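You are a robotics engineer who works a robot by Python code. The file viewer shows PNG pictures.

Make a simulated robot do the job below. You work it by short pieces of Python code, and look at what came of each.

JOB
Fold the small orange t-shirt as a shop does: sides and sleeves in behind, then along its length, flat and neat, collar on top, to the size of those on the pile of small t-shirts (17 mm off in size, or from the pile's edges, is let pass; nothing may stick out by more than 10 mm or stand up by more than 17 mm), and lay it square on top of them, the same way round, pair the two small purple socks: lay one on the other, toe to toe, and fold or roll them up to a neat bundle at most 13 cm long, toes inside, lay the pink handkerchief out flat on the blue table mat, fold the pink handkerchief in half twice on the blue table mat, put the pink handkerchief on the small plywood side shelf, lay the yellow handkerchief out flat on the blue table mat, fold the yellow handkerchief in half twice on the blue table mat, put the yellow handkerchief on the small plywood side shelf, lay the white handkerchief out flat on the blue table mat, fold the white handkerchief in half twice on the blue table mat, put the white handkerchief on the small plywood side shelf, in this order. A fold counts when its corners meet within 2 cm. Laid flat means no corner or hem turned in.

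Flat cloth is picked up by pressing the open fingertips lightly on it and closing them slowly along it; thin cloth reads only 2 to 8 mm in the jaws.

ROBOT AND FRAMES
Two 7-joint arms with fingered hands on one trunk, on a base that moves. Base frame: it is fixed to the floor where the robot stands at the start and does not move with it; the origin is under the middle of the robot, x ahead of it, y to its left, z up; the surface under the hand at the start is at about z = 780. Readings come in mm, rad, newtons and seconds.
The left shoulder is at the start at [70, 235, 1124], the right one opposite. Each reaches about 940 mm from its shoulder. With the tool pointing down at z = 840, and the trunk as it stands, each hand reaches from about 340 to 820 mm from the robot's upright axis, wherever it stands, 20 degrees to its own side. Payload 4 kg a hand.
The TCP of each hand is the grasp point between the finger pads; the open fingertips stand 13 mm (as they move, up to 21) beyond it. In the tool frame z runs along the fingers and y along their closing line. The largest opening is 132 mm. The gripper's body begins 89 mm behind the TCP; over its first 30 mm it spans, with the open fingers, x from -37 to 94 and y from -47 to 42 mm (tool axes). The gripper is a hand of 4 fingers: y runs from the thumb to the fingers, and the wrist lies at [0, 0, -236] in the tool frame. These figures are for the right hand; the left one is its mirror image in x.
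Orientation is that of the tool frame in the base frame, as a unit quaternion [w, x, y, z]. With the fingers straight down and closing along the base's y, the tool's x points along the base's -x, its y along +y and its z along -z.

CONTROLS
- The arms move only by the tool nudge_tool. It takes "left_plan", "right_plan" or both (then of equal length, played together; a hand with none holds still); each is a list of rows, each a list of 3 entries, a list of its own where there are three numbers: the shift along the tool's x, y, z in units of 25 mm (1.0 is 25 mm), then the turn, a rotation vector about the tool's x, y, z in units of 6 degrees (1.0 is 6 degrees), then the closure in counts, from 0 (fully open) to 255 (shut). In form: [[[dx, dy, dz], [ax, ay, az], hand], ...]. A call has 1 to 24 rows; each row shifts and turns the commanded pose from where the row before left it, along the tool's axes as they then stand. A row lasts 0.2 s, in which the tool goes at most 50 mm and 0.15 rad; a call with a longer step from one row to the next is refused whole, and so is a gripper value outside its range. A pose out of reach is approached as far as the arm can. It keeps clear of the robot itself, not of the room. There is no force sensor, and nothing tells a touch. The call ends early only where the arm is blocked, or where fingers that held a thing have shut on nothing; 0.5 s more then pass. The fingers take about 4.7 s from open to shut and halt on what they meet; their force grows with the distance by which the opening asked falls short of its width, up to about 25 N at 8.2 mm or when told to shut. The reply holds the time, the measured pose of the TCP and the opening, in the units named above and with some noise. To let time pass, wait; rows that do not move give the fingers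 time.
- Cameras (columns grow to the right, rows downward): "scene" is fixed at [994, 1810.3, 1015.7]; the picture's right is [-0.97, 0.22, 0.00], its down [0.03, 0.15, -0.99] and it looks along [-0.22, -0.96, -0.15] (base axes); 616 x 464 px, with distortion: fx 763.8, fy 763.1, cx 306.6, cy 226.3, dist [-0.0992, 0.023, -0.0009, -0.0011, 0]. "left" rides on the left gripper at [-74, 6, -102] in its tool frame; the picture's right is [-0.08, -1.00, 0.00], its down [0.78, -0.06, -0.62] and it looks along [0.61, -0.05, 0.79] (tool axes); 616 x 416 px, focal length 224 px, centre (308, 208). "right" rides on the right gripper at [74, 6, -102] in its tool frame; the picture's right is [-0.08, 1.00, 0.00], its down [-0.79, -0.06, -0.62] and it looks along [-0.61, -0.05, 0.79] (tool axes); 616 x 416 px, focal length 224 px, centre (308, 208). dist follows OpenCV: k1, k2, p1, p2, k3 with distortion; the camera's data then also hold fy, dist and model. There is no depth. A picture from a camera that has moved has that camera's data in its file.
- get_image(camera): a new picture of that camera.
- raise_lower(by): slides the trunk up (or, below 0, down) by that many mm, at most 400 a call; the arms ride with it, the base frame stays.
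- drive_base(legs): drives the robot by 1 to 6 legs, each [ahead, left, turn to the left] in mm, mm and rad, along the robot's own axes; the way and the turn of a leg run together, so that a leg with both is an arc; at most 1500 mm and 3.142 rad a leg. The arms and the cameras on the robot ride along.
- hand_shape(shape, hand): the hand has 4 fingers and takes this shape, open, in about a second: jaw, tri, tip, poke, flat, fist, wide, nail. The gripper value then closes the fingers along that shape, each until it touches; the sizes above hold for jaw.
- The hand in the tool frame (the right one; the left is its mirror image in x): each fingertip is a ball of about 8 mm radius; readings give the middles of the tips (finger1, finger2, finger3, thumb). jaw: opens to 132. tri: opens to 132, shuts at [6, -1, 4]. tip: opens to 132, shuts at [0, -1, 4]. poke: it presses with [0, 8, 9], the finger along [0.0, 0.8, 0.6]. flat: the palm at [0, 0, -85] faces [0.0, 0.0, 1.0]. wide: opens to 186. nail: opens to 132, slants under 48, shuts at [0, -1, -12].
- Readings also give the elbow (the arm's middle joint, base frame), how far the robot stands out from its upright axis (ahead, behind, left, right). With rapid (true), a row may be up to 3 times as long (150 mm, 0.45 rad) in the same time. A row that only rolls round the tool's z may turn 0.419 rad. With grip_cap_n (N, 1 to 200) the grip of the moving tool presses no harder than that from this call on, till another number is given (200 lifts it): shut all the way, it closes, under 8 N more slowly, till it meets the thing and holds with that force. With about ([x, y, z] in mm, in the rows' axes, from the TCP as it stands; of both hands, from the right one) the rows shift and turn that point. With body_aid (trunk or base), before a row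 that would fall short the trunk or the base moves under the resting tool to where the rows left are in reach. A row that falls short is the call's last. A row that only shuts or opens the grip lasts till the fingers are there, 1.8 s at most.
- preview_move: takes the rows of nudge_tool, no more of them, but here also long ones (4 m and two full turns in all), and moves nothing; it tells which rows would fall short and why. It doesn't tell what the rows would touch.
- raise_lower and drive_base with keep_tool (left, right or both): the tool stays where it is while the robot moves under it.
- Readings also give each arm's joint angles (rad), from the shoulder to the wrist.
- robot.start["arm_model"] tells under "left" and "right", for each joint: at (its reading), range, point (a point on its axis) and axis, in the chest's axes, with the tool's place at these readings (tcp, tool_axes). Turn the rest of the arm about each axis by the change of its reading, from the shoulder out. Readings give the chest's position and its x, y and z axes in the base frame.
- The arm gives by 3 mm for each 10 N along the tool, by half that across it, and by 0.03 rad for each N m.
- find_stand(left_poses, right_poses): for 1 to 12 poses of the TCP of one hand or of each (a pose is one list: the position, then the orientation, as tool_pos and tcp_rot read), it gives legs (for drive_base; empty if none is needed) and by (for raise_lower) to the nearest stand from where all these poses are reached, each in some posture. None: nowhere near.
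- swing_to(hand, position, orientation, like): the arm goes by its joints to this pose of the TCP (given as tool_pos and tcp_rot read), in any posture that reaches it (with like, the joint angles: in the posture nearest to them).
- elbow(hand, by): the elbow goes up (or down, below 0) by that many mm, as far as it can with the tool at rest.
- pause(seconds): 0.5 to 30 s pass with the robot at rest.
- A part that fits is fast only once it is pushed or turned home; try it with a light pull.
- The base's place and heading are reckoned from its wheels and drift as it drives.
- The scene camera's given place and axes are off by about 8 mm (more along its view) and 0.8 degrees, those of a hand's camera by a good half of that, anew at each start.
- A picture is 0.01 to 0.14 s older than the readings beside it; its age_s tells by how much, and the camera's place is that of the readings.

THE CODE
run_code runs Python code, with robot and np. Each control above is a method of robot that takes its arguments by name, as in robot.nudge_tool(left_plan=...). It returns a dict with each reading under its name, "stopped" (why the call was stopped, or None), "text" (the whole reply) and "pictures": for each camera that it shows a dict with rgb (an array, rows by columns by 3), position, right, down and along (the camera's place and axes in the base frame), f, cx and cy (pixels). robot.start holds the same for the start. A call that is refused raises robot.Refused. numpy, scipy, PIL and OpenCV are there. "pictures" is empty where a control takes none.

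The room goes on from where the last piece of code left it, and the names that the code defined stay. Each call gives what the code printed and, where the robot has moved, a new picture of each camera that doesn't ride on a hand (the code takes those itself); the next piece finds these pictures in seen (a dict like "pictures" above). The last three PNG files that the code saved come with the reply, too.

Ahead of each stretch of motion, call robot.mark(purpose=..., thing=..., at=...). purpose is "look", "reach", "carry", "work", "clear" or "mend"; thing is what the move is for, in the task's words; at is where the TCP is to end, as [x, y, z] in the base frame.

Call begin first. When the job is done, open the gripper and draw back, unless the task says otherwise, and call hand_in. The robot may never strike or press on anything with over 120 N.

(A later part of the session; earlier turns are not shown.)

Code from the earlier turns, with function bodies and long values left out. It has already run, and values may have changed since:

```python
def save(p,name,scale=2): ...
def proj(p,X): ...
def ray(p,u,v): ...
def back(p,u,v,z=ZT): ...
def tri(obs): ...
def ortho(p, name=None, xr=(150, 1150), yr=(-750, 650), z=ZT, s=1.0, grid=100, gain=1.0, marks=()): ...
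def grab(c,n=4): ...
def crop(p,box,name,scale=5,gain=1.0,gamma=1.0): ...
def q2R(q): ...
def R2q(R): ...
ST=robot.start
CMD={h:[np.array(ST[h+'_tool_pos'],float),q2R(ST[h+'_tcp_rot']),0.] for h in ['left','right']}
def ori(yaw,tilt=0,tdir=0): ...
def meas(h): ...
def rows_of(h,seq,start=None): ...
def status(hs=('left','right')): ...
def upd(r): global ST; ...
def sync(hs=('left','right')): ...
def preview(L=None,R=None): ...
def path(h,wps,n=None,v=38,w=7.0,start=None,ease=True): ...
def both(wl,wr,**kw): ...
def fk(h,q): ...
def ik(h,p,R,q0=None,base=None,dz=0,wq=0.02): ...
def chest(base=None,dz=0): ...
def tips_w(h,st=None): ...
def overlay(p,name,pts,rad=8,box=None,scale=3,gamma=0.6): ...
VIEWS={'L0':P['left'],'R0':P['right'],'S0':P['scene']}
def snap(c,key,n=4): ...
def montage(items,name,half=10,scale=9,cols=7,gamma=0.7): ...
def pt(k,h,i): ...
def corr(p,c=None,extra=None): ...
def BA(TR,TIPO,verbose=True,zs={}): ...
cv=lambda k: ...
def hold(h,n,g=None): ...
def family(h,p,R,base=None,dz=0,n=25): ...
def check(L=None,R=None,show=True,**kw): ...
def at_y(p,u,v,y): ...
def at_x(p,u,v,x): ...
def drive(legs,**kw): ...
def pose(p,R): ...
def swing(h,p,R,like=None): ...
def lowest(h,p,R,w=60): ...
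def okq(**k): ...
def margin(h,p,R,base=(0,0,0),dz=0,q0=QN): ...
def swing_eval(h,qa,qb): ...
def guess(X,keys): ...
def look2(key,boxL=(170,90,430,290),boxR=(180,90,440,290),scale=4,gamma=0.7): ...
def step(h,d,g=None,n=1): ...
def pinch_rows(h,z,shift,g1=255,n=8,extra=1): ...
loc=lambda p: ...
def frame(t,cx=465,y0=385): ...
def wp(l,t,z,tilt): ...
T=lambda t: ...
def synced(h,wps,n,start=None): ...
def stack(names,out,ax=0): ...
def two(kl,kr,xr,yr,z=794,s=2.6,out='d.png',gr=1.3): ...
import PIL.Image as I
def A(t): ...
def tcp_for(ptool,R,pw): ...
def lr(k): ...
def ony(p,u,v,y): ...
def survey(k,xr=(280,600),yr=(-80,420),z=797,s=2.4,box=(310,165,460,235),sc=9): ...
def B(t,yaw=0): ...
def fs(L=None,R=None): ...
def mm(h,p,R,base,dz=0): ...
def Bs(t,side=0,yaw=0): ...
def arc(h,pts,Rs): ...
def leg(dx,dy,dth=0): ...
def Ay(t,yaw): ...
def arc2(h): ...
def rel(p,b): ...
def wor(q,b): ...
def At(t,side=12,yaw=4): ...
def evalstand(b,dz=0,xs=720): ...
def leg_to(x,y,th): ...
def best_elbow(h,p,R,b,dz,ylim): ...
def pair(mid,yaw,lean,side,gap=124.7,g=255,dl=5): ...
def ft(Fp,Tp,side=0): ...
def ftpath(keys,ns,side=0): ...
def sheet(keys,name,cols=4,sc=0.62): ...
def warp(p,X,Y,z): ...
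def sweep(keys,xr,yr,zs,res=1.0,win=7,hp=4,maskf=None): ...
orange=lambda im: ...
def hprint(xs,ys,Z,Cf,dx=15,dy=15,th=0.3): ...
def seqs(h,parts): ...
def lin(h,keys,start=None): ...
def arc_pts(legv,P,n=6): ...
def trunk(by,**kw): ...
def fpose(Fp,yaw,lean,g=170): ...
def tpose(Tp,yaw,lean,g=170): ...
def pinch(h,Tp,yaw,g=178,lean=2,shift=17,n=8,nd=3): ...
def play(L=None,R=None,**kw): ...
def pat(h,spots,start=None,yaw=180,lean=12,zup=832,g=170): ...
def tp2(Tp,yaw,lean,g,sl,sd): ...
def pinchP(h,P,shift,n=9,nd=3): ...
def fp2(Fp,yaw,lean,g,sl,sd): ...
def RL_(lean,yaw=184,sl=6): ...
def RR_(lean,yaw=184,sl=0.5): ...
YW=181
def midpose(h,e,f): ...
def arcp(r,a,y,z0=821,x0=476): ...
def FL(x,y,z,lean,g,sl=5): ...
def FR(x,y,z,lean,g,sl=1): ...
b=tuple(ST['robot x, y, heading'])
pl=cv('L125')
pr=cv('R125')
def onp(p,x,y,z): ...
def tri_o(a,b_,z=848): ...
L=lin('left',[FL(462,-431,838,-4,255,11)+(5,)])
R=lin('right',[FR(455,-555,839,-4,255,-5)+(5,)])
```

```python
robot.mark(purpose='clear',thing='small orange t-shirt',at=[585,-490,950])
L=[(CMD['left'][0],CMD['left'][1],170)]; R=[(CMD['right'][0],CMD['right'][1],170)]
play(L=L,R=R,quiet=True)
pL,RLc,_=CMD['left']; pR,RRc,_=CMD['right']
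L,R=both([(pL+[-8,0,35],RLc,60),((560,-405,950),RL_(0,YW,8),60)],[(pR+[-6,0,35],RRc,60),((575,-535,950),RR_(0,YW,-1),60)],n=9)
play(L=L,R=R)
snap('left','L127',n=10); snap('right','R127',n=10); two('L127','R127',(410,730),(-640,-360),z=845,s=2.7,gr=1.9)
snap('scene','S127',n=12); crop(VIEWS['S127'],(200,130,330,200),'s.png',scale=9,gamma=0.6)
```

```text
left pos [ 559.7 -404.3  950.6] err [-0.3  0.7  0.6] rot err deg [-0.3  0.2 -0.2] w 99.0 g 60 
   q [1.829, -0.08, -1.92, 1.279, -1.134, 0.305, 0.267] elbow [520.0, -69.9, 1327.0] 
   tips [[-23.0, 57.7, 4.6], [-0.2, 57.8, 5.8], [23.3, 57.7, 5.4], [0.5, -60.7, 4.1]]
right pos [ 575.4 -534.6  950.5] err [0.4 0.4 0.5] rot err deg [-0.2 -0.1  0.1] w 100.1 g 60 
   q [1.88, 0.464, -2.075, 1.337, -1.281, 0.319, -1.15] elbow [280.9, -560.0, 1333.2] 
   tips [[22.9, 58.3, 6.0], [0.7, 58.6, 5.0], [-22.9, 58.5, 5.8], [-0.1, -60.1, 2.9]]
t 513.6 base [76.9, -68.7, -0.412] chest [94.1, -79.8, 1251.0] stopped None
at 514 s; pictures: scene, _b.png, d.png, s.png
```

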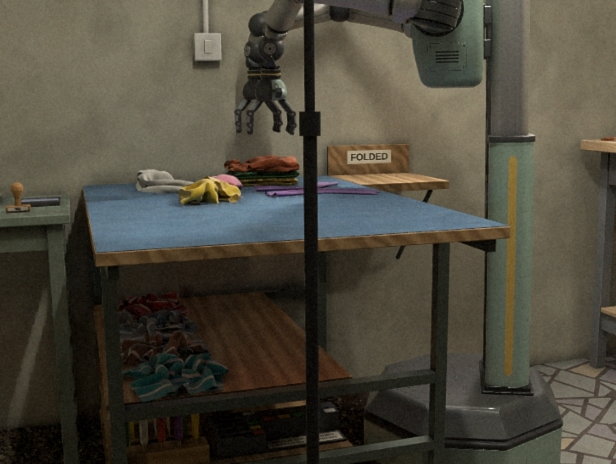

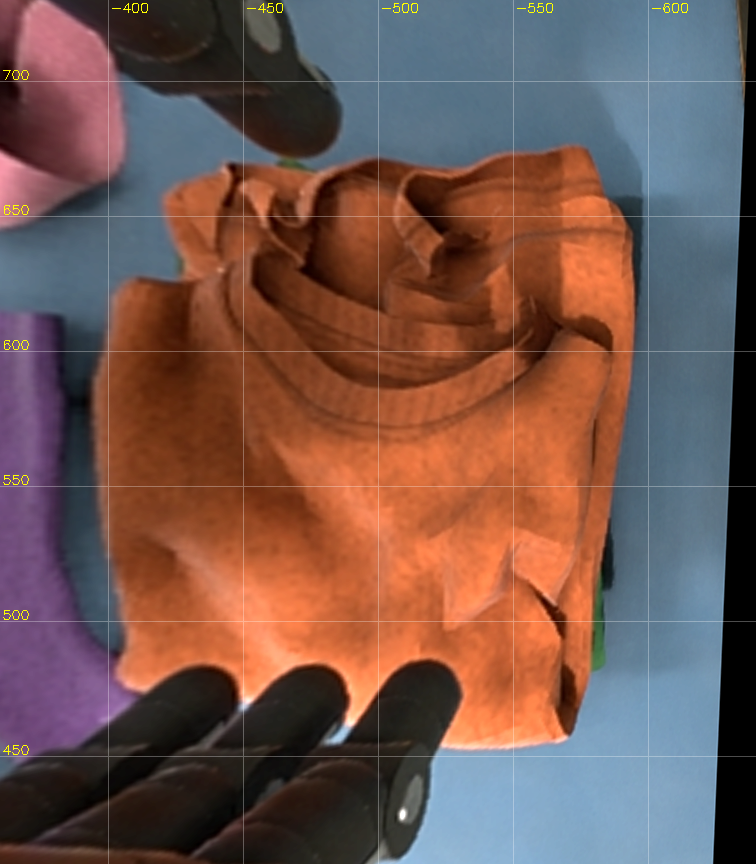

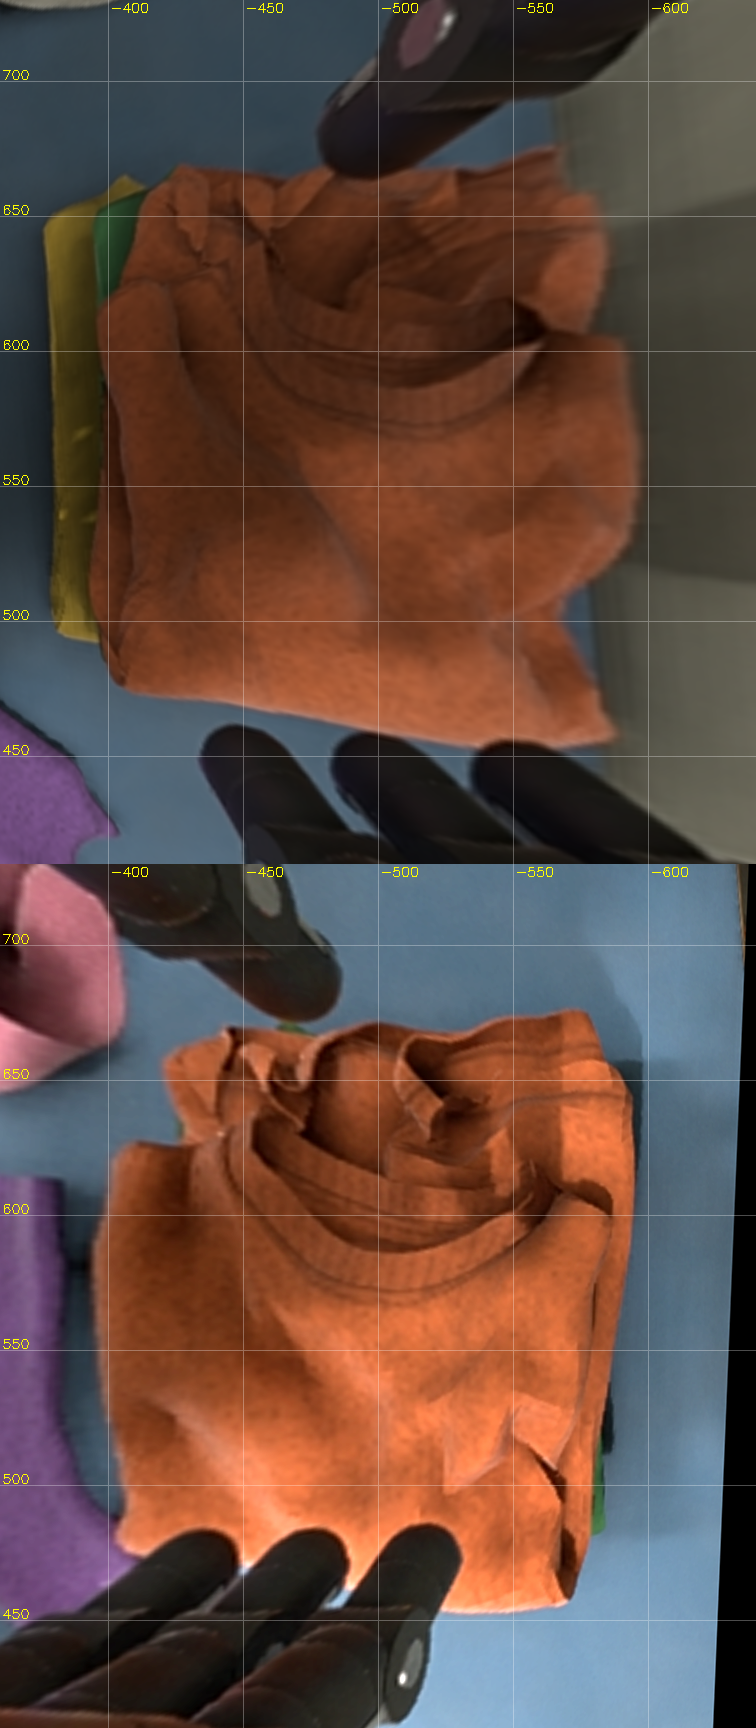

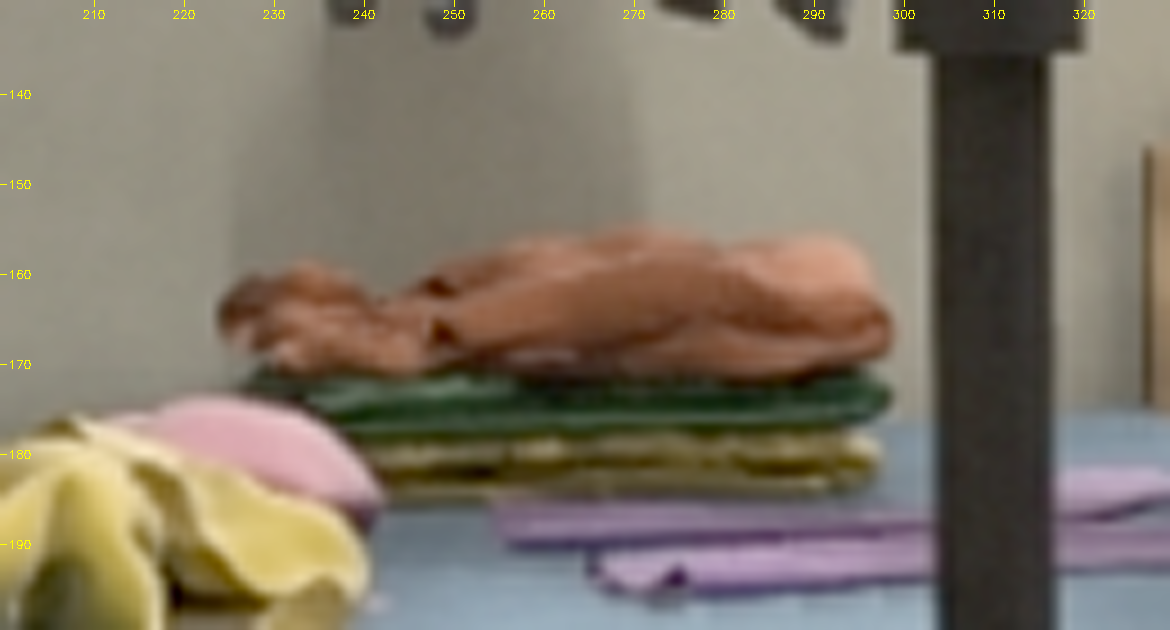

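```python
def TL(x,y,z,lean,g,sl=11): return tp2((x,y,z),YW,lean,g,sl,YW+90)
def TR(x,y,z,lean,g,sl=-7): return tp2((x,y,z),YW,lean,g,sl,YW-90)
robot.mark(purpose='mend',thing='small orange t-shirt',at=[605,-495,865])
L,R=both([TL(640,-428,885,7,170),TL(640,-428,840,7,170)],[TR(621,-563,885,7,170),TR(621,-563,841,7,170)],n=9)
play(L=L,R=R)
L=lin('left',[TL(621,-428,840,12,255)+(9,)]); R=lin('right',[TR(602,-563,841,12,255)+(9,)])
L+=[L[-1]]; R+=[R[-1]]
L+=lin('left',[TL(630,-428,868,6,255)+(3,)],start=L[-1]); R+=lin('right',[TR(618,-562,869,6,255)+(3,)],start=R[-1])
play(L=L,R=R)
snap('left','L128',n=10); snap('right','R128',n=10)
crop(VIEWS['L128'],(150,110,420,330),'l.png',scale=4.5,gain=1.7,gamma=0.7)
crop(VIEWS['R128'],(200,90,470,310),'r.png',scale=4.5,gain=2.2,gamma=0.7)
snap('scene','S128',n=12); crop(VIEWS['S128'],(200,130,330,200),'s.png',scale=9,gamma=0.6)
```

```text
left pos [ 607.8 -426.4  848.4] err [-1.2  0.7  0.9] rot err deg [ 0.2  0.  -0.1] w 43.8 g 170 
   q [1.593, -0.202, -2.08, 0.805, -0.99, 0.48, 0.002] elbow [503.8, -106.1, 1242.2] 
   tips [[-23.3, 29.5, 4.4], [0.2, 29.6, 5.3], [23.4, 31.1, 4.8], [0.2, -30.3, 3.2]]
right pos [ 590.  -562.5  849.1] err [0.  0.1 0.5] rot err deg [0.1 0.2 0.1] w 44.1 g 170 
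   q [1.667, 0.223, -2.227, 0.923, -1.253, 0.36, -1.279] elbow [341.9, -501.1, 1264.1] 
   tips [[23.1, 29.8, 5.8], [0.0, 30.1, 6.0], [-22.7, 28.8, 4.8], [-0.6, -32.0, 2.7]]
t 515.8 base [77.0, -68.7, -0.412] chest [94.3, -79.7, 1251.0] stopped None
left pos [ 619.7 -427.8  873.8] err [-1.  -0.6  1.1] rot err deg [ 0.3  0.1 -0.3] w 0.3 g 255.0 
   q [1.646, -0.208, -2.1, 0.803, -0.997, 0.525, 0.01] elbow [504.0, -106.9, 1258.9] 
   tips [[-22.7, -3.4, -0.4], [0.1, 15.5, 7.1], [23.5, 1.0, 1.6], [0.0, -2.2, -0.2]]
right pos [ 607.9 -562.   873.9] err [-0.8 -0.4  0.1] rot err deg [0.1 0.5 0.1] w 0.3 g 255.0 
   q [1.695, 0.175, -2.253, 0.845, -1.272, 0.426, -1.314] elbow [350.0, -486.9, 1273.2] 
   tips [[23.5, -3.9, -0.6], [-0.2, 14.7, 6.3], [-22.7, 2.7, 3.4], [0.3, -2.4, -1.5]]
t 519.9 base [76.9, -68.7, -0.412] chest [94.3, -79.9, 1251.2] stopped None
at 520 s; pictures: scene, l.png, r.png, s.png
```

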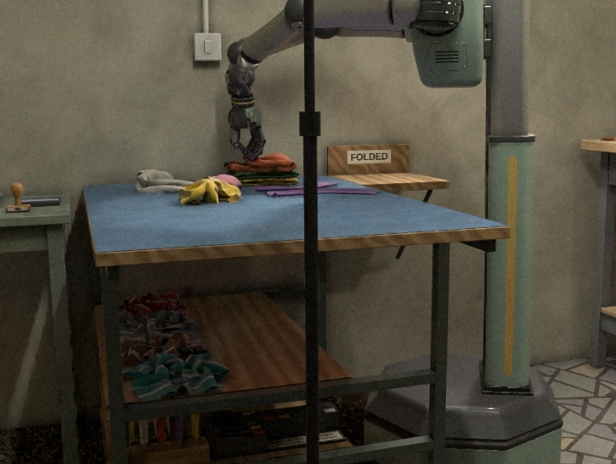

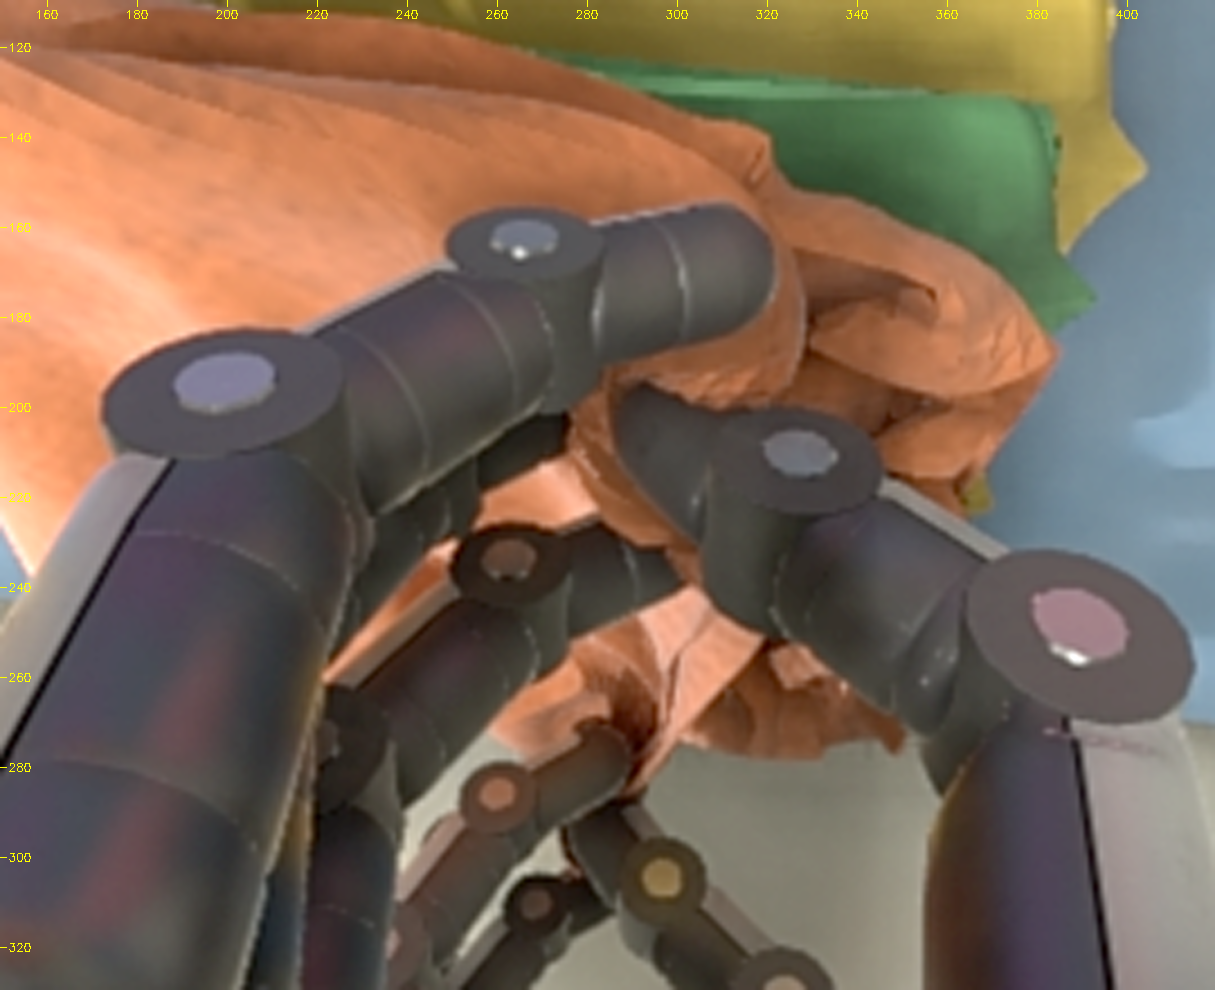

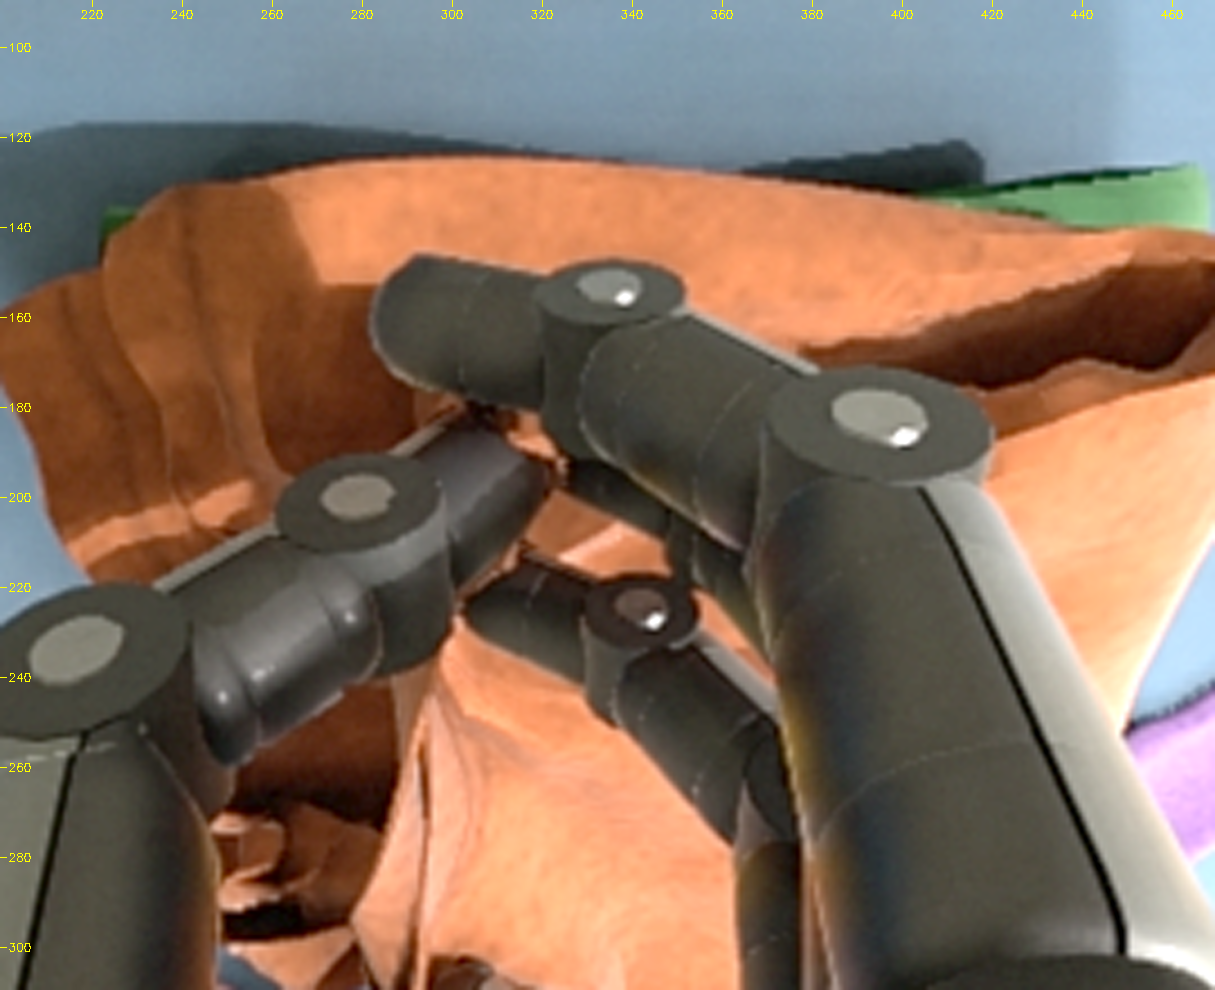

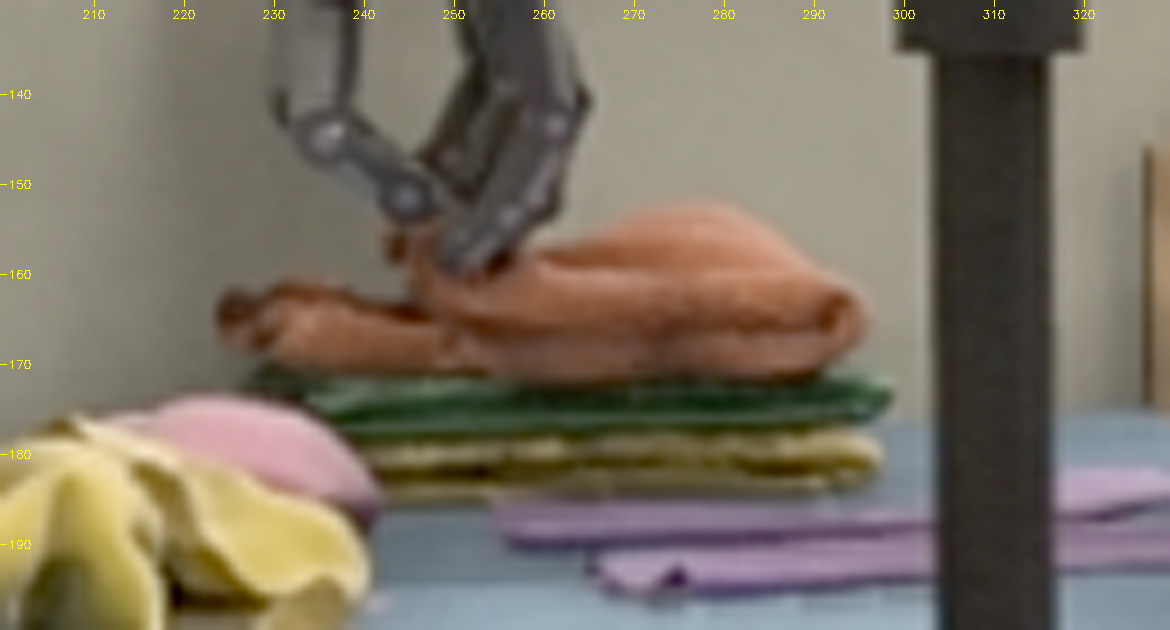

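```python
crop(VIEWS['L128'],(20,70,410,230),'l.png',scale=3.8,gain=1.9,gamma=0.8)
crop(VIEWS['R128'],(190,100,600,300),'r.png',scale=3.7,gain=2.0,gamma=0.75)
snap('scene','S128',n=30); crop(VIEWS['S128'],(218,145,306,185),'s.png',scale=16,gamma=0.6)
pl=cv('L128'); pr=cv('R128'); ps=cv('S128')
for (u,v,z) in [(321,141,830),(385,188,835),(328,180,862),(80,112,840)]: print(np.round(back(pl,u,v,z)))
```

```text
[ 627. -411.  830.]
[ 677. -440.  835.]
[ 634. -416.  862.]
[ 476. -406.  840.]
at 520 s; pictures: l.png, r.png, s.png
```

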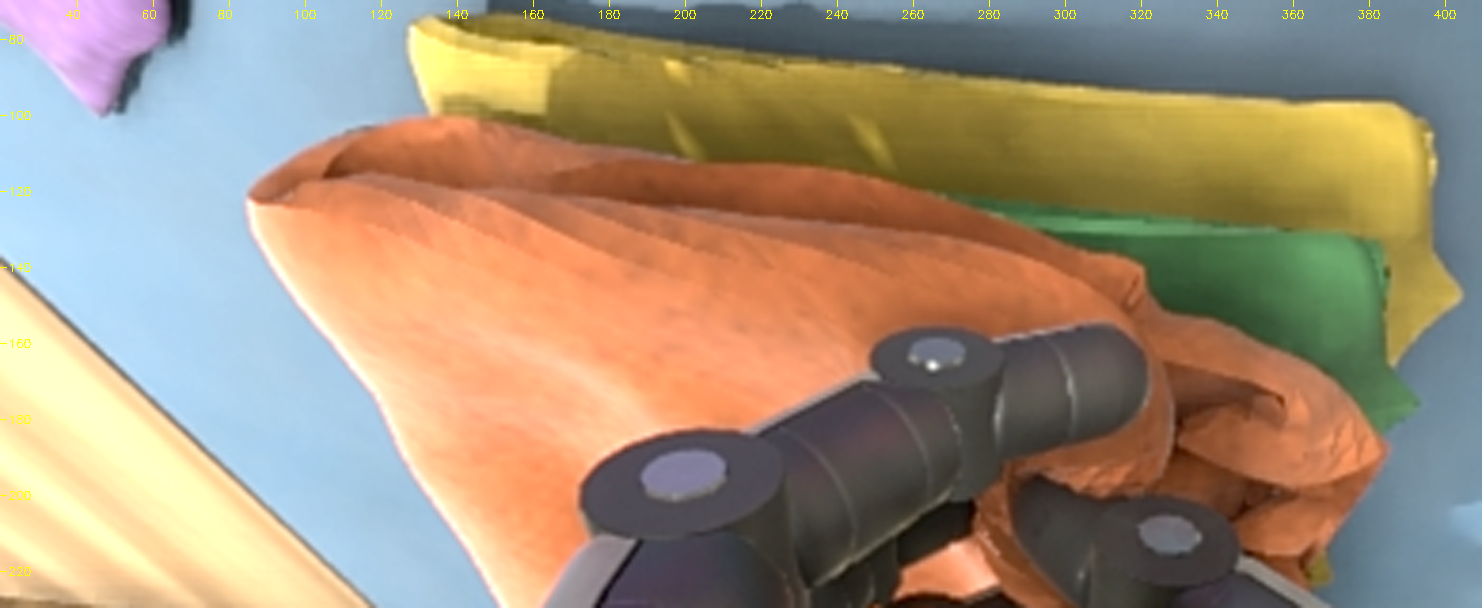

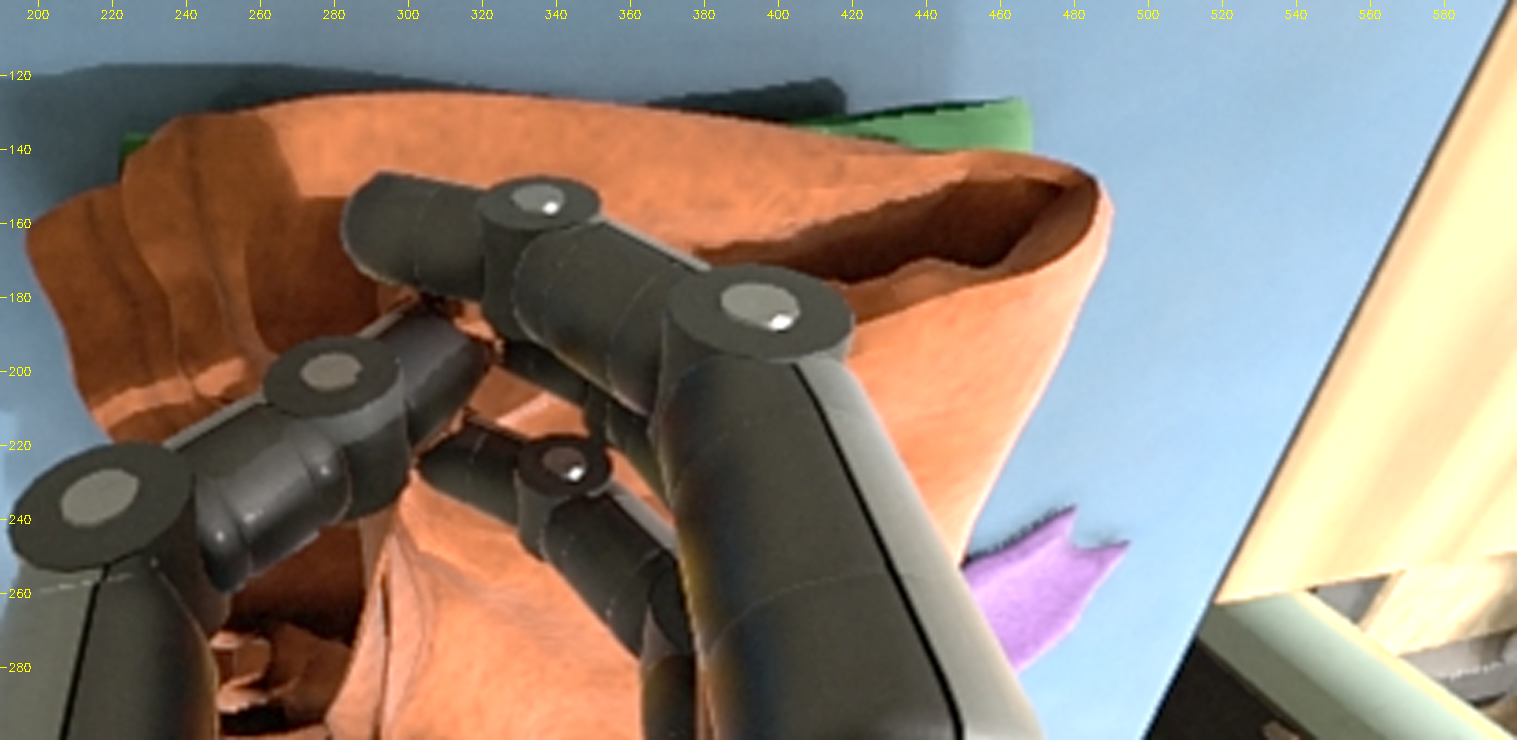

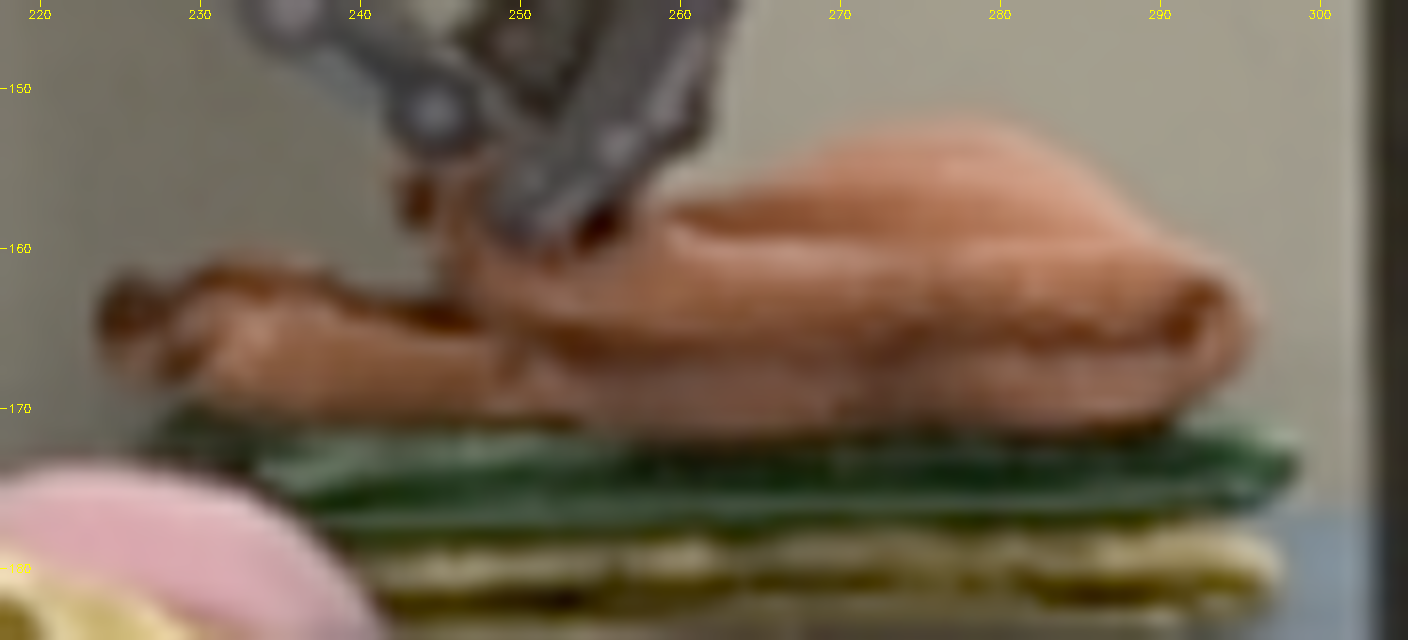

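```python
robot.mark(purpose='work',thing='small orange t-shirt',at=[658,-494,866])
L=lin('left',[TL(664,-426,864,0,255)+(5,)]); R=lin('right',[TR(666,-560,865,-2,255)+(5,)])
play(L=L,R=R)
snap('left','L129',n=10); snap('right','R129',n=10); two('L129','R129',(410,730),(-640,-360),z=845,s=2.7,gr=1.9)
snap('scene','S129',n=20); crop(VIEWS['S129'],(210,140,306,185),'s.png',scale=14,gamma=0.6)
```

```text
left pos [ 653.1 -425.6  868.8] err [-1.2 -0.2  1.1] rot err deg [ 0.2  0.3 -0.4] w 0.0 g 255.0 
   q [1.642, -0.218, -2.143, 0.763, -0.972, 0.466, 0.002] elbow [501.0, -110.0, 1257.0] 
   tips [[-22.7, -3.4, -0.4], [0.1, 15.5, 7.1], [23.3, -0.3, 2.6], [0.0, -2.2, -0.2]]
right pos [ 655.7 -560.5  868.6] err [-0.5 -0.8  0.2] rot err deg [0.1 0.4 0.2] w 0.0 g 255.0 
   q [1.667, 0.162, -2.218, 0.785, -1.154, 0.37, -1.306] elbow [353.1, -483.1, 1264.0] 
   tips [[23.3, -5.2, -1.3], [-0.2, 14.7, 6.3], [-22.7, 2.7, 3.4], [0.0, -1.4, -0.2]]
t 521.7 base [77.0, -68.7, -0.412] chest [94.3, -79.9, 1251.2] stopped None
at 522 s; pictures: scene, _b.png, d.png, s.png
```

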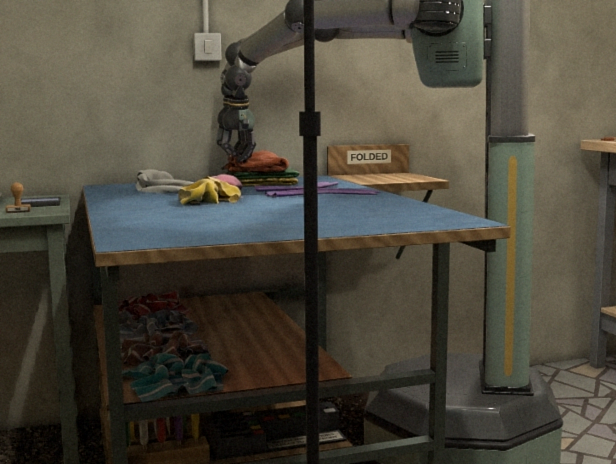

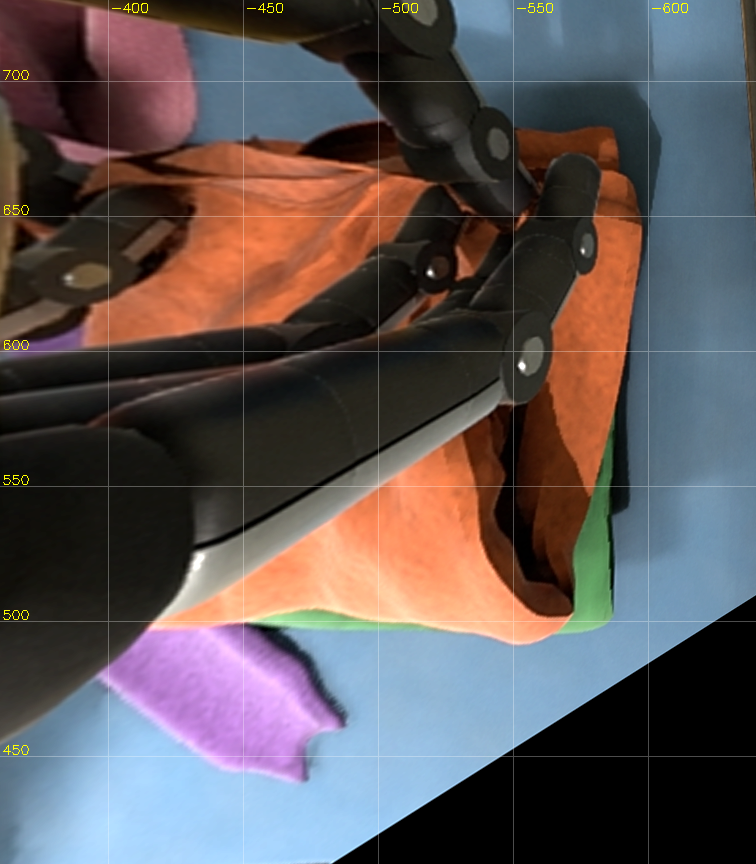

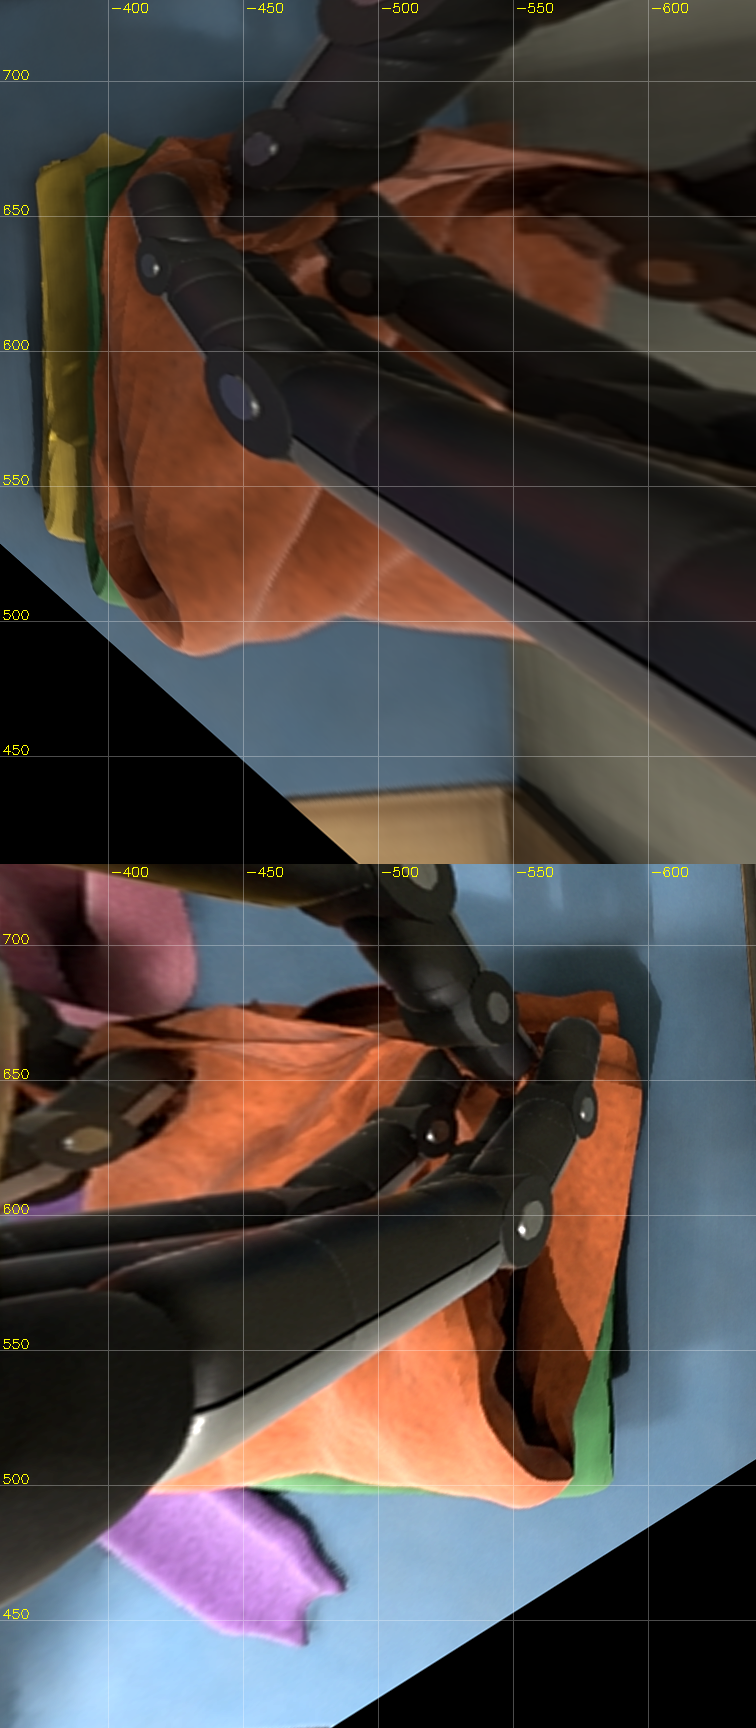

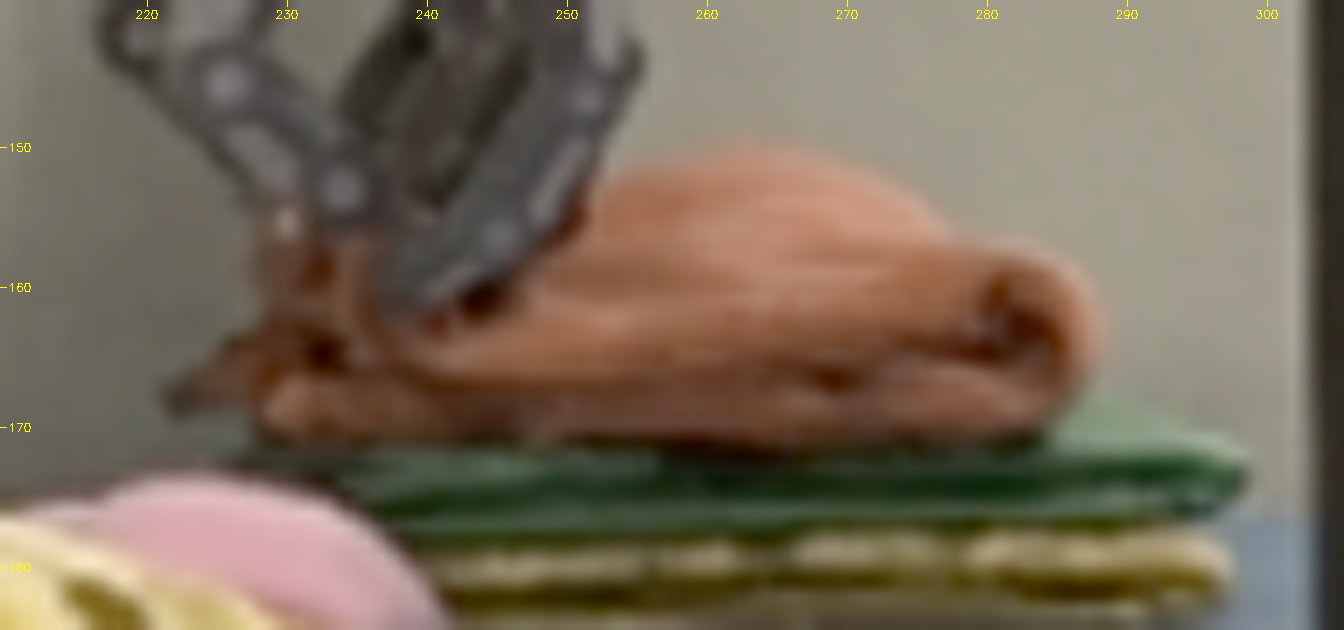

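```python
robot.mark(purpose='mend',thing='small orange t-shirt',at=[490,-493,1030])
wl=[TL(635,-427,925,2,255,8),TL(575,-428,990,2,255,8),TL(500,-428,1020,0,255,8)]
wr=[TR(637,-559,925,2,255,-4),TR(577,-558,990,2,255,-4),TR(502,-558,1020,0,255,-4)]
L=synced('left',wl,9); R=synced('right',wr,9)
play(L=L,R=R)
snap('left','L130',n=10); snap('right','R130',n=10)
a=np.vstack([VIEWS['L130']['rgb'][60:380,150:616],VIEWS['R130']['rgb'][40:360,0:466]]).astype(np.float32); a=255*(np.clip(a*1.7,0,255)/255)**0.8
I.fromarray(a.astype(np.uint8)).resize((466*3,640*3),I.LANCZOS).save('h.png')
snap('scene','S130',n=20); crop(VIEWS['S130'],(210,90,330,190),'s.png',scale=10,gamma=0.6)
```

```text
left pos [ 489.3 -427.4 1025.2] err [-1.   0.2  1.4] rot err deg [-0.1  0.1 -0. ] w 0.0 g 255 
   q [1.969, -0.159, -1.806, 1.351, -1.218, 0.38, 0.426] elbow [491.1, -87.1, 1373.1] 
   tips [[-22.8, -3.8, -0.4], [0.1, 15.5, 7.1], [23.3, -0.3, 2.6], [0.0, -2.2, -0.2]]
right pos [ 491.7 -558.5 1023.8] err [-0.6 -0.6  0. ] rot err deg [-0.  -0.1  0.3] w 0.0 g 255 
   q [2.147, 0.672, -2.155, 1.702, -1.342, 0.335, -1.063] elbow [199.1, -594.9, 1390.9] 
   tips [[23.3, -5.2, -1.3], [-0.2, 14.7, 6.3], [-23.3, -0.5, 2.4], [0.0, -1.4, -0.2]]
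t 525.0 base [76.9, -68.7, -0.412] chest [92.9, -79.9, 1249.9] stopped None
at 526 s; pictures: scene, h.png, s.png
```

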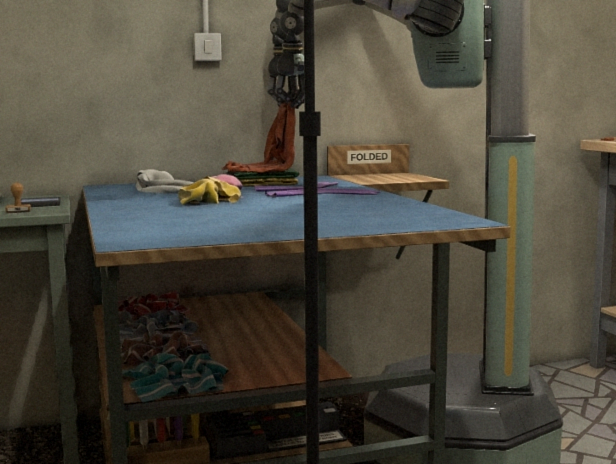

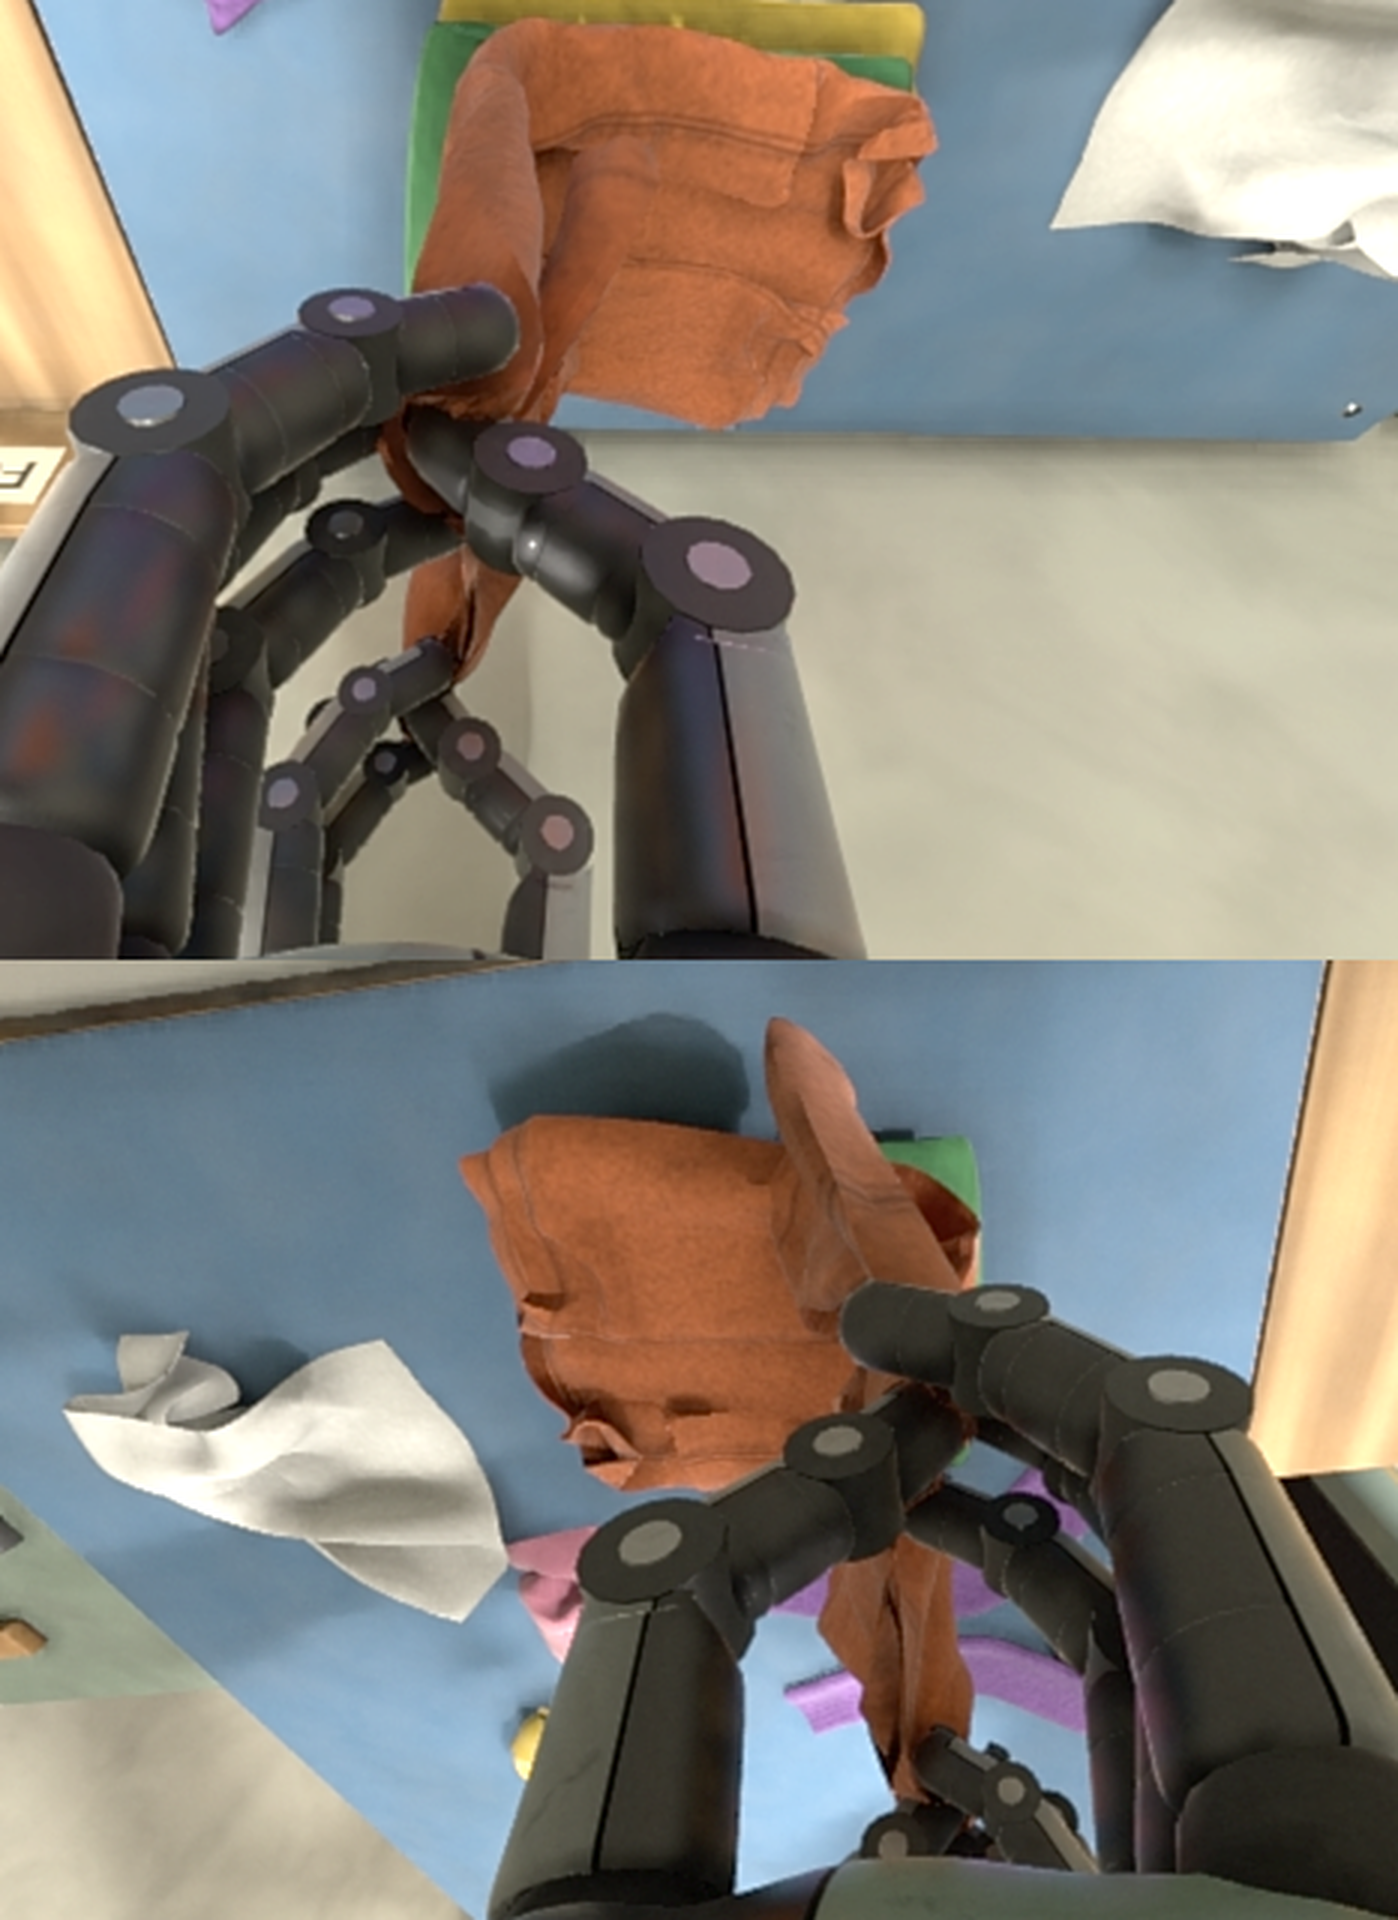

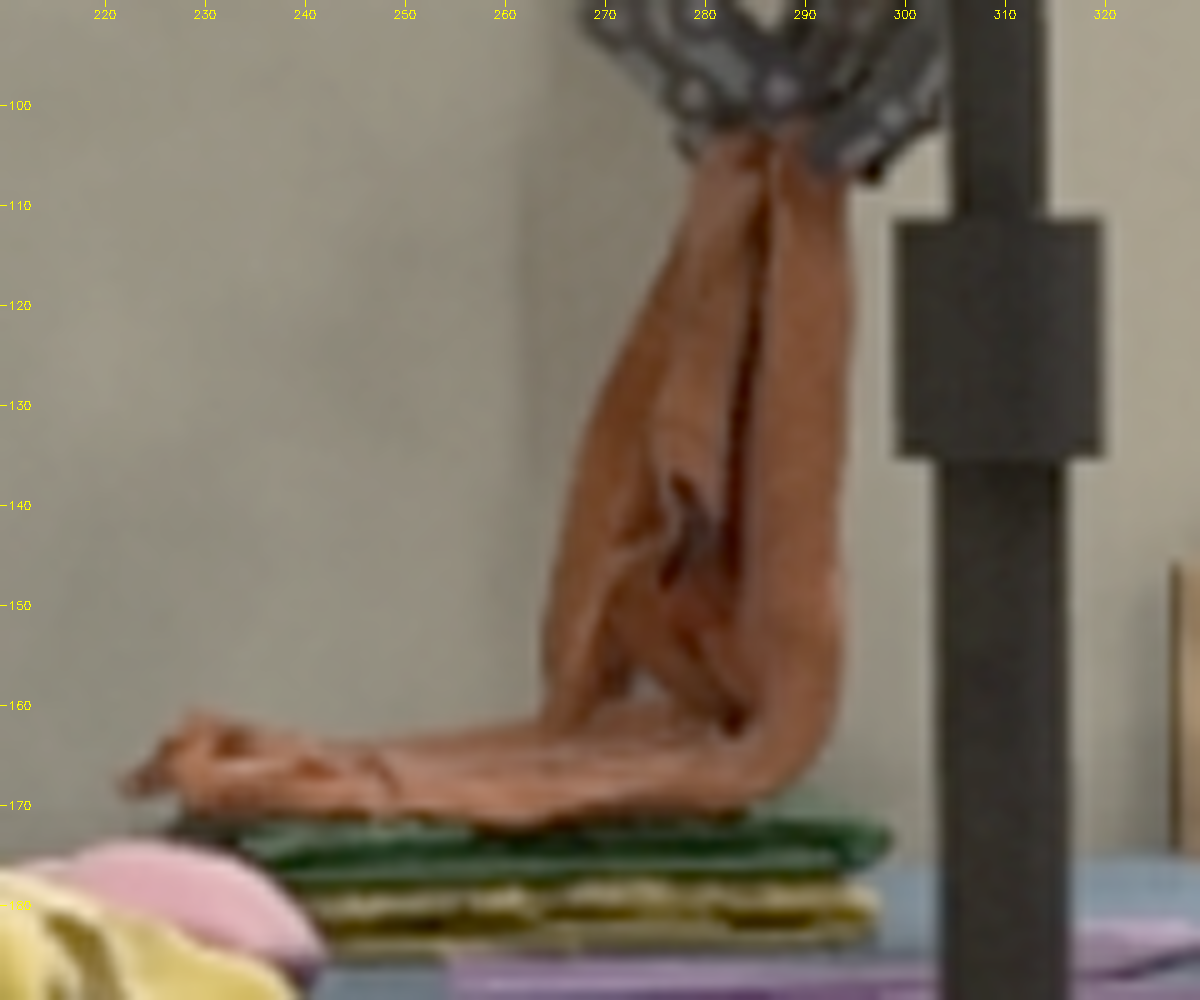

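```python
snap('left','L130',n=20); snap('right','R130',n=20)
two('L130','R130',(440,720),(-670,-370),z=836,s=3.2,gr=1.5)
crop(VIEWS['R130'],(150,45,350,260),'r.png',scale=6.5,gain=2.0,gamma=0.8)
crop(VIEWS['L130'],(270,55,480,260),'l.png',scale=6.5,gain=1.7,gamma=0.9)
I.open('d.png').save('d.png')
```

```text
at 526 s; pictures: r.png, l.png, d.png
```

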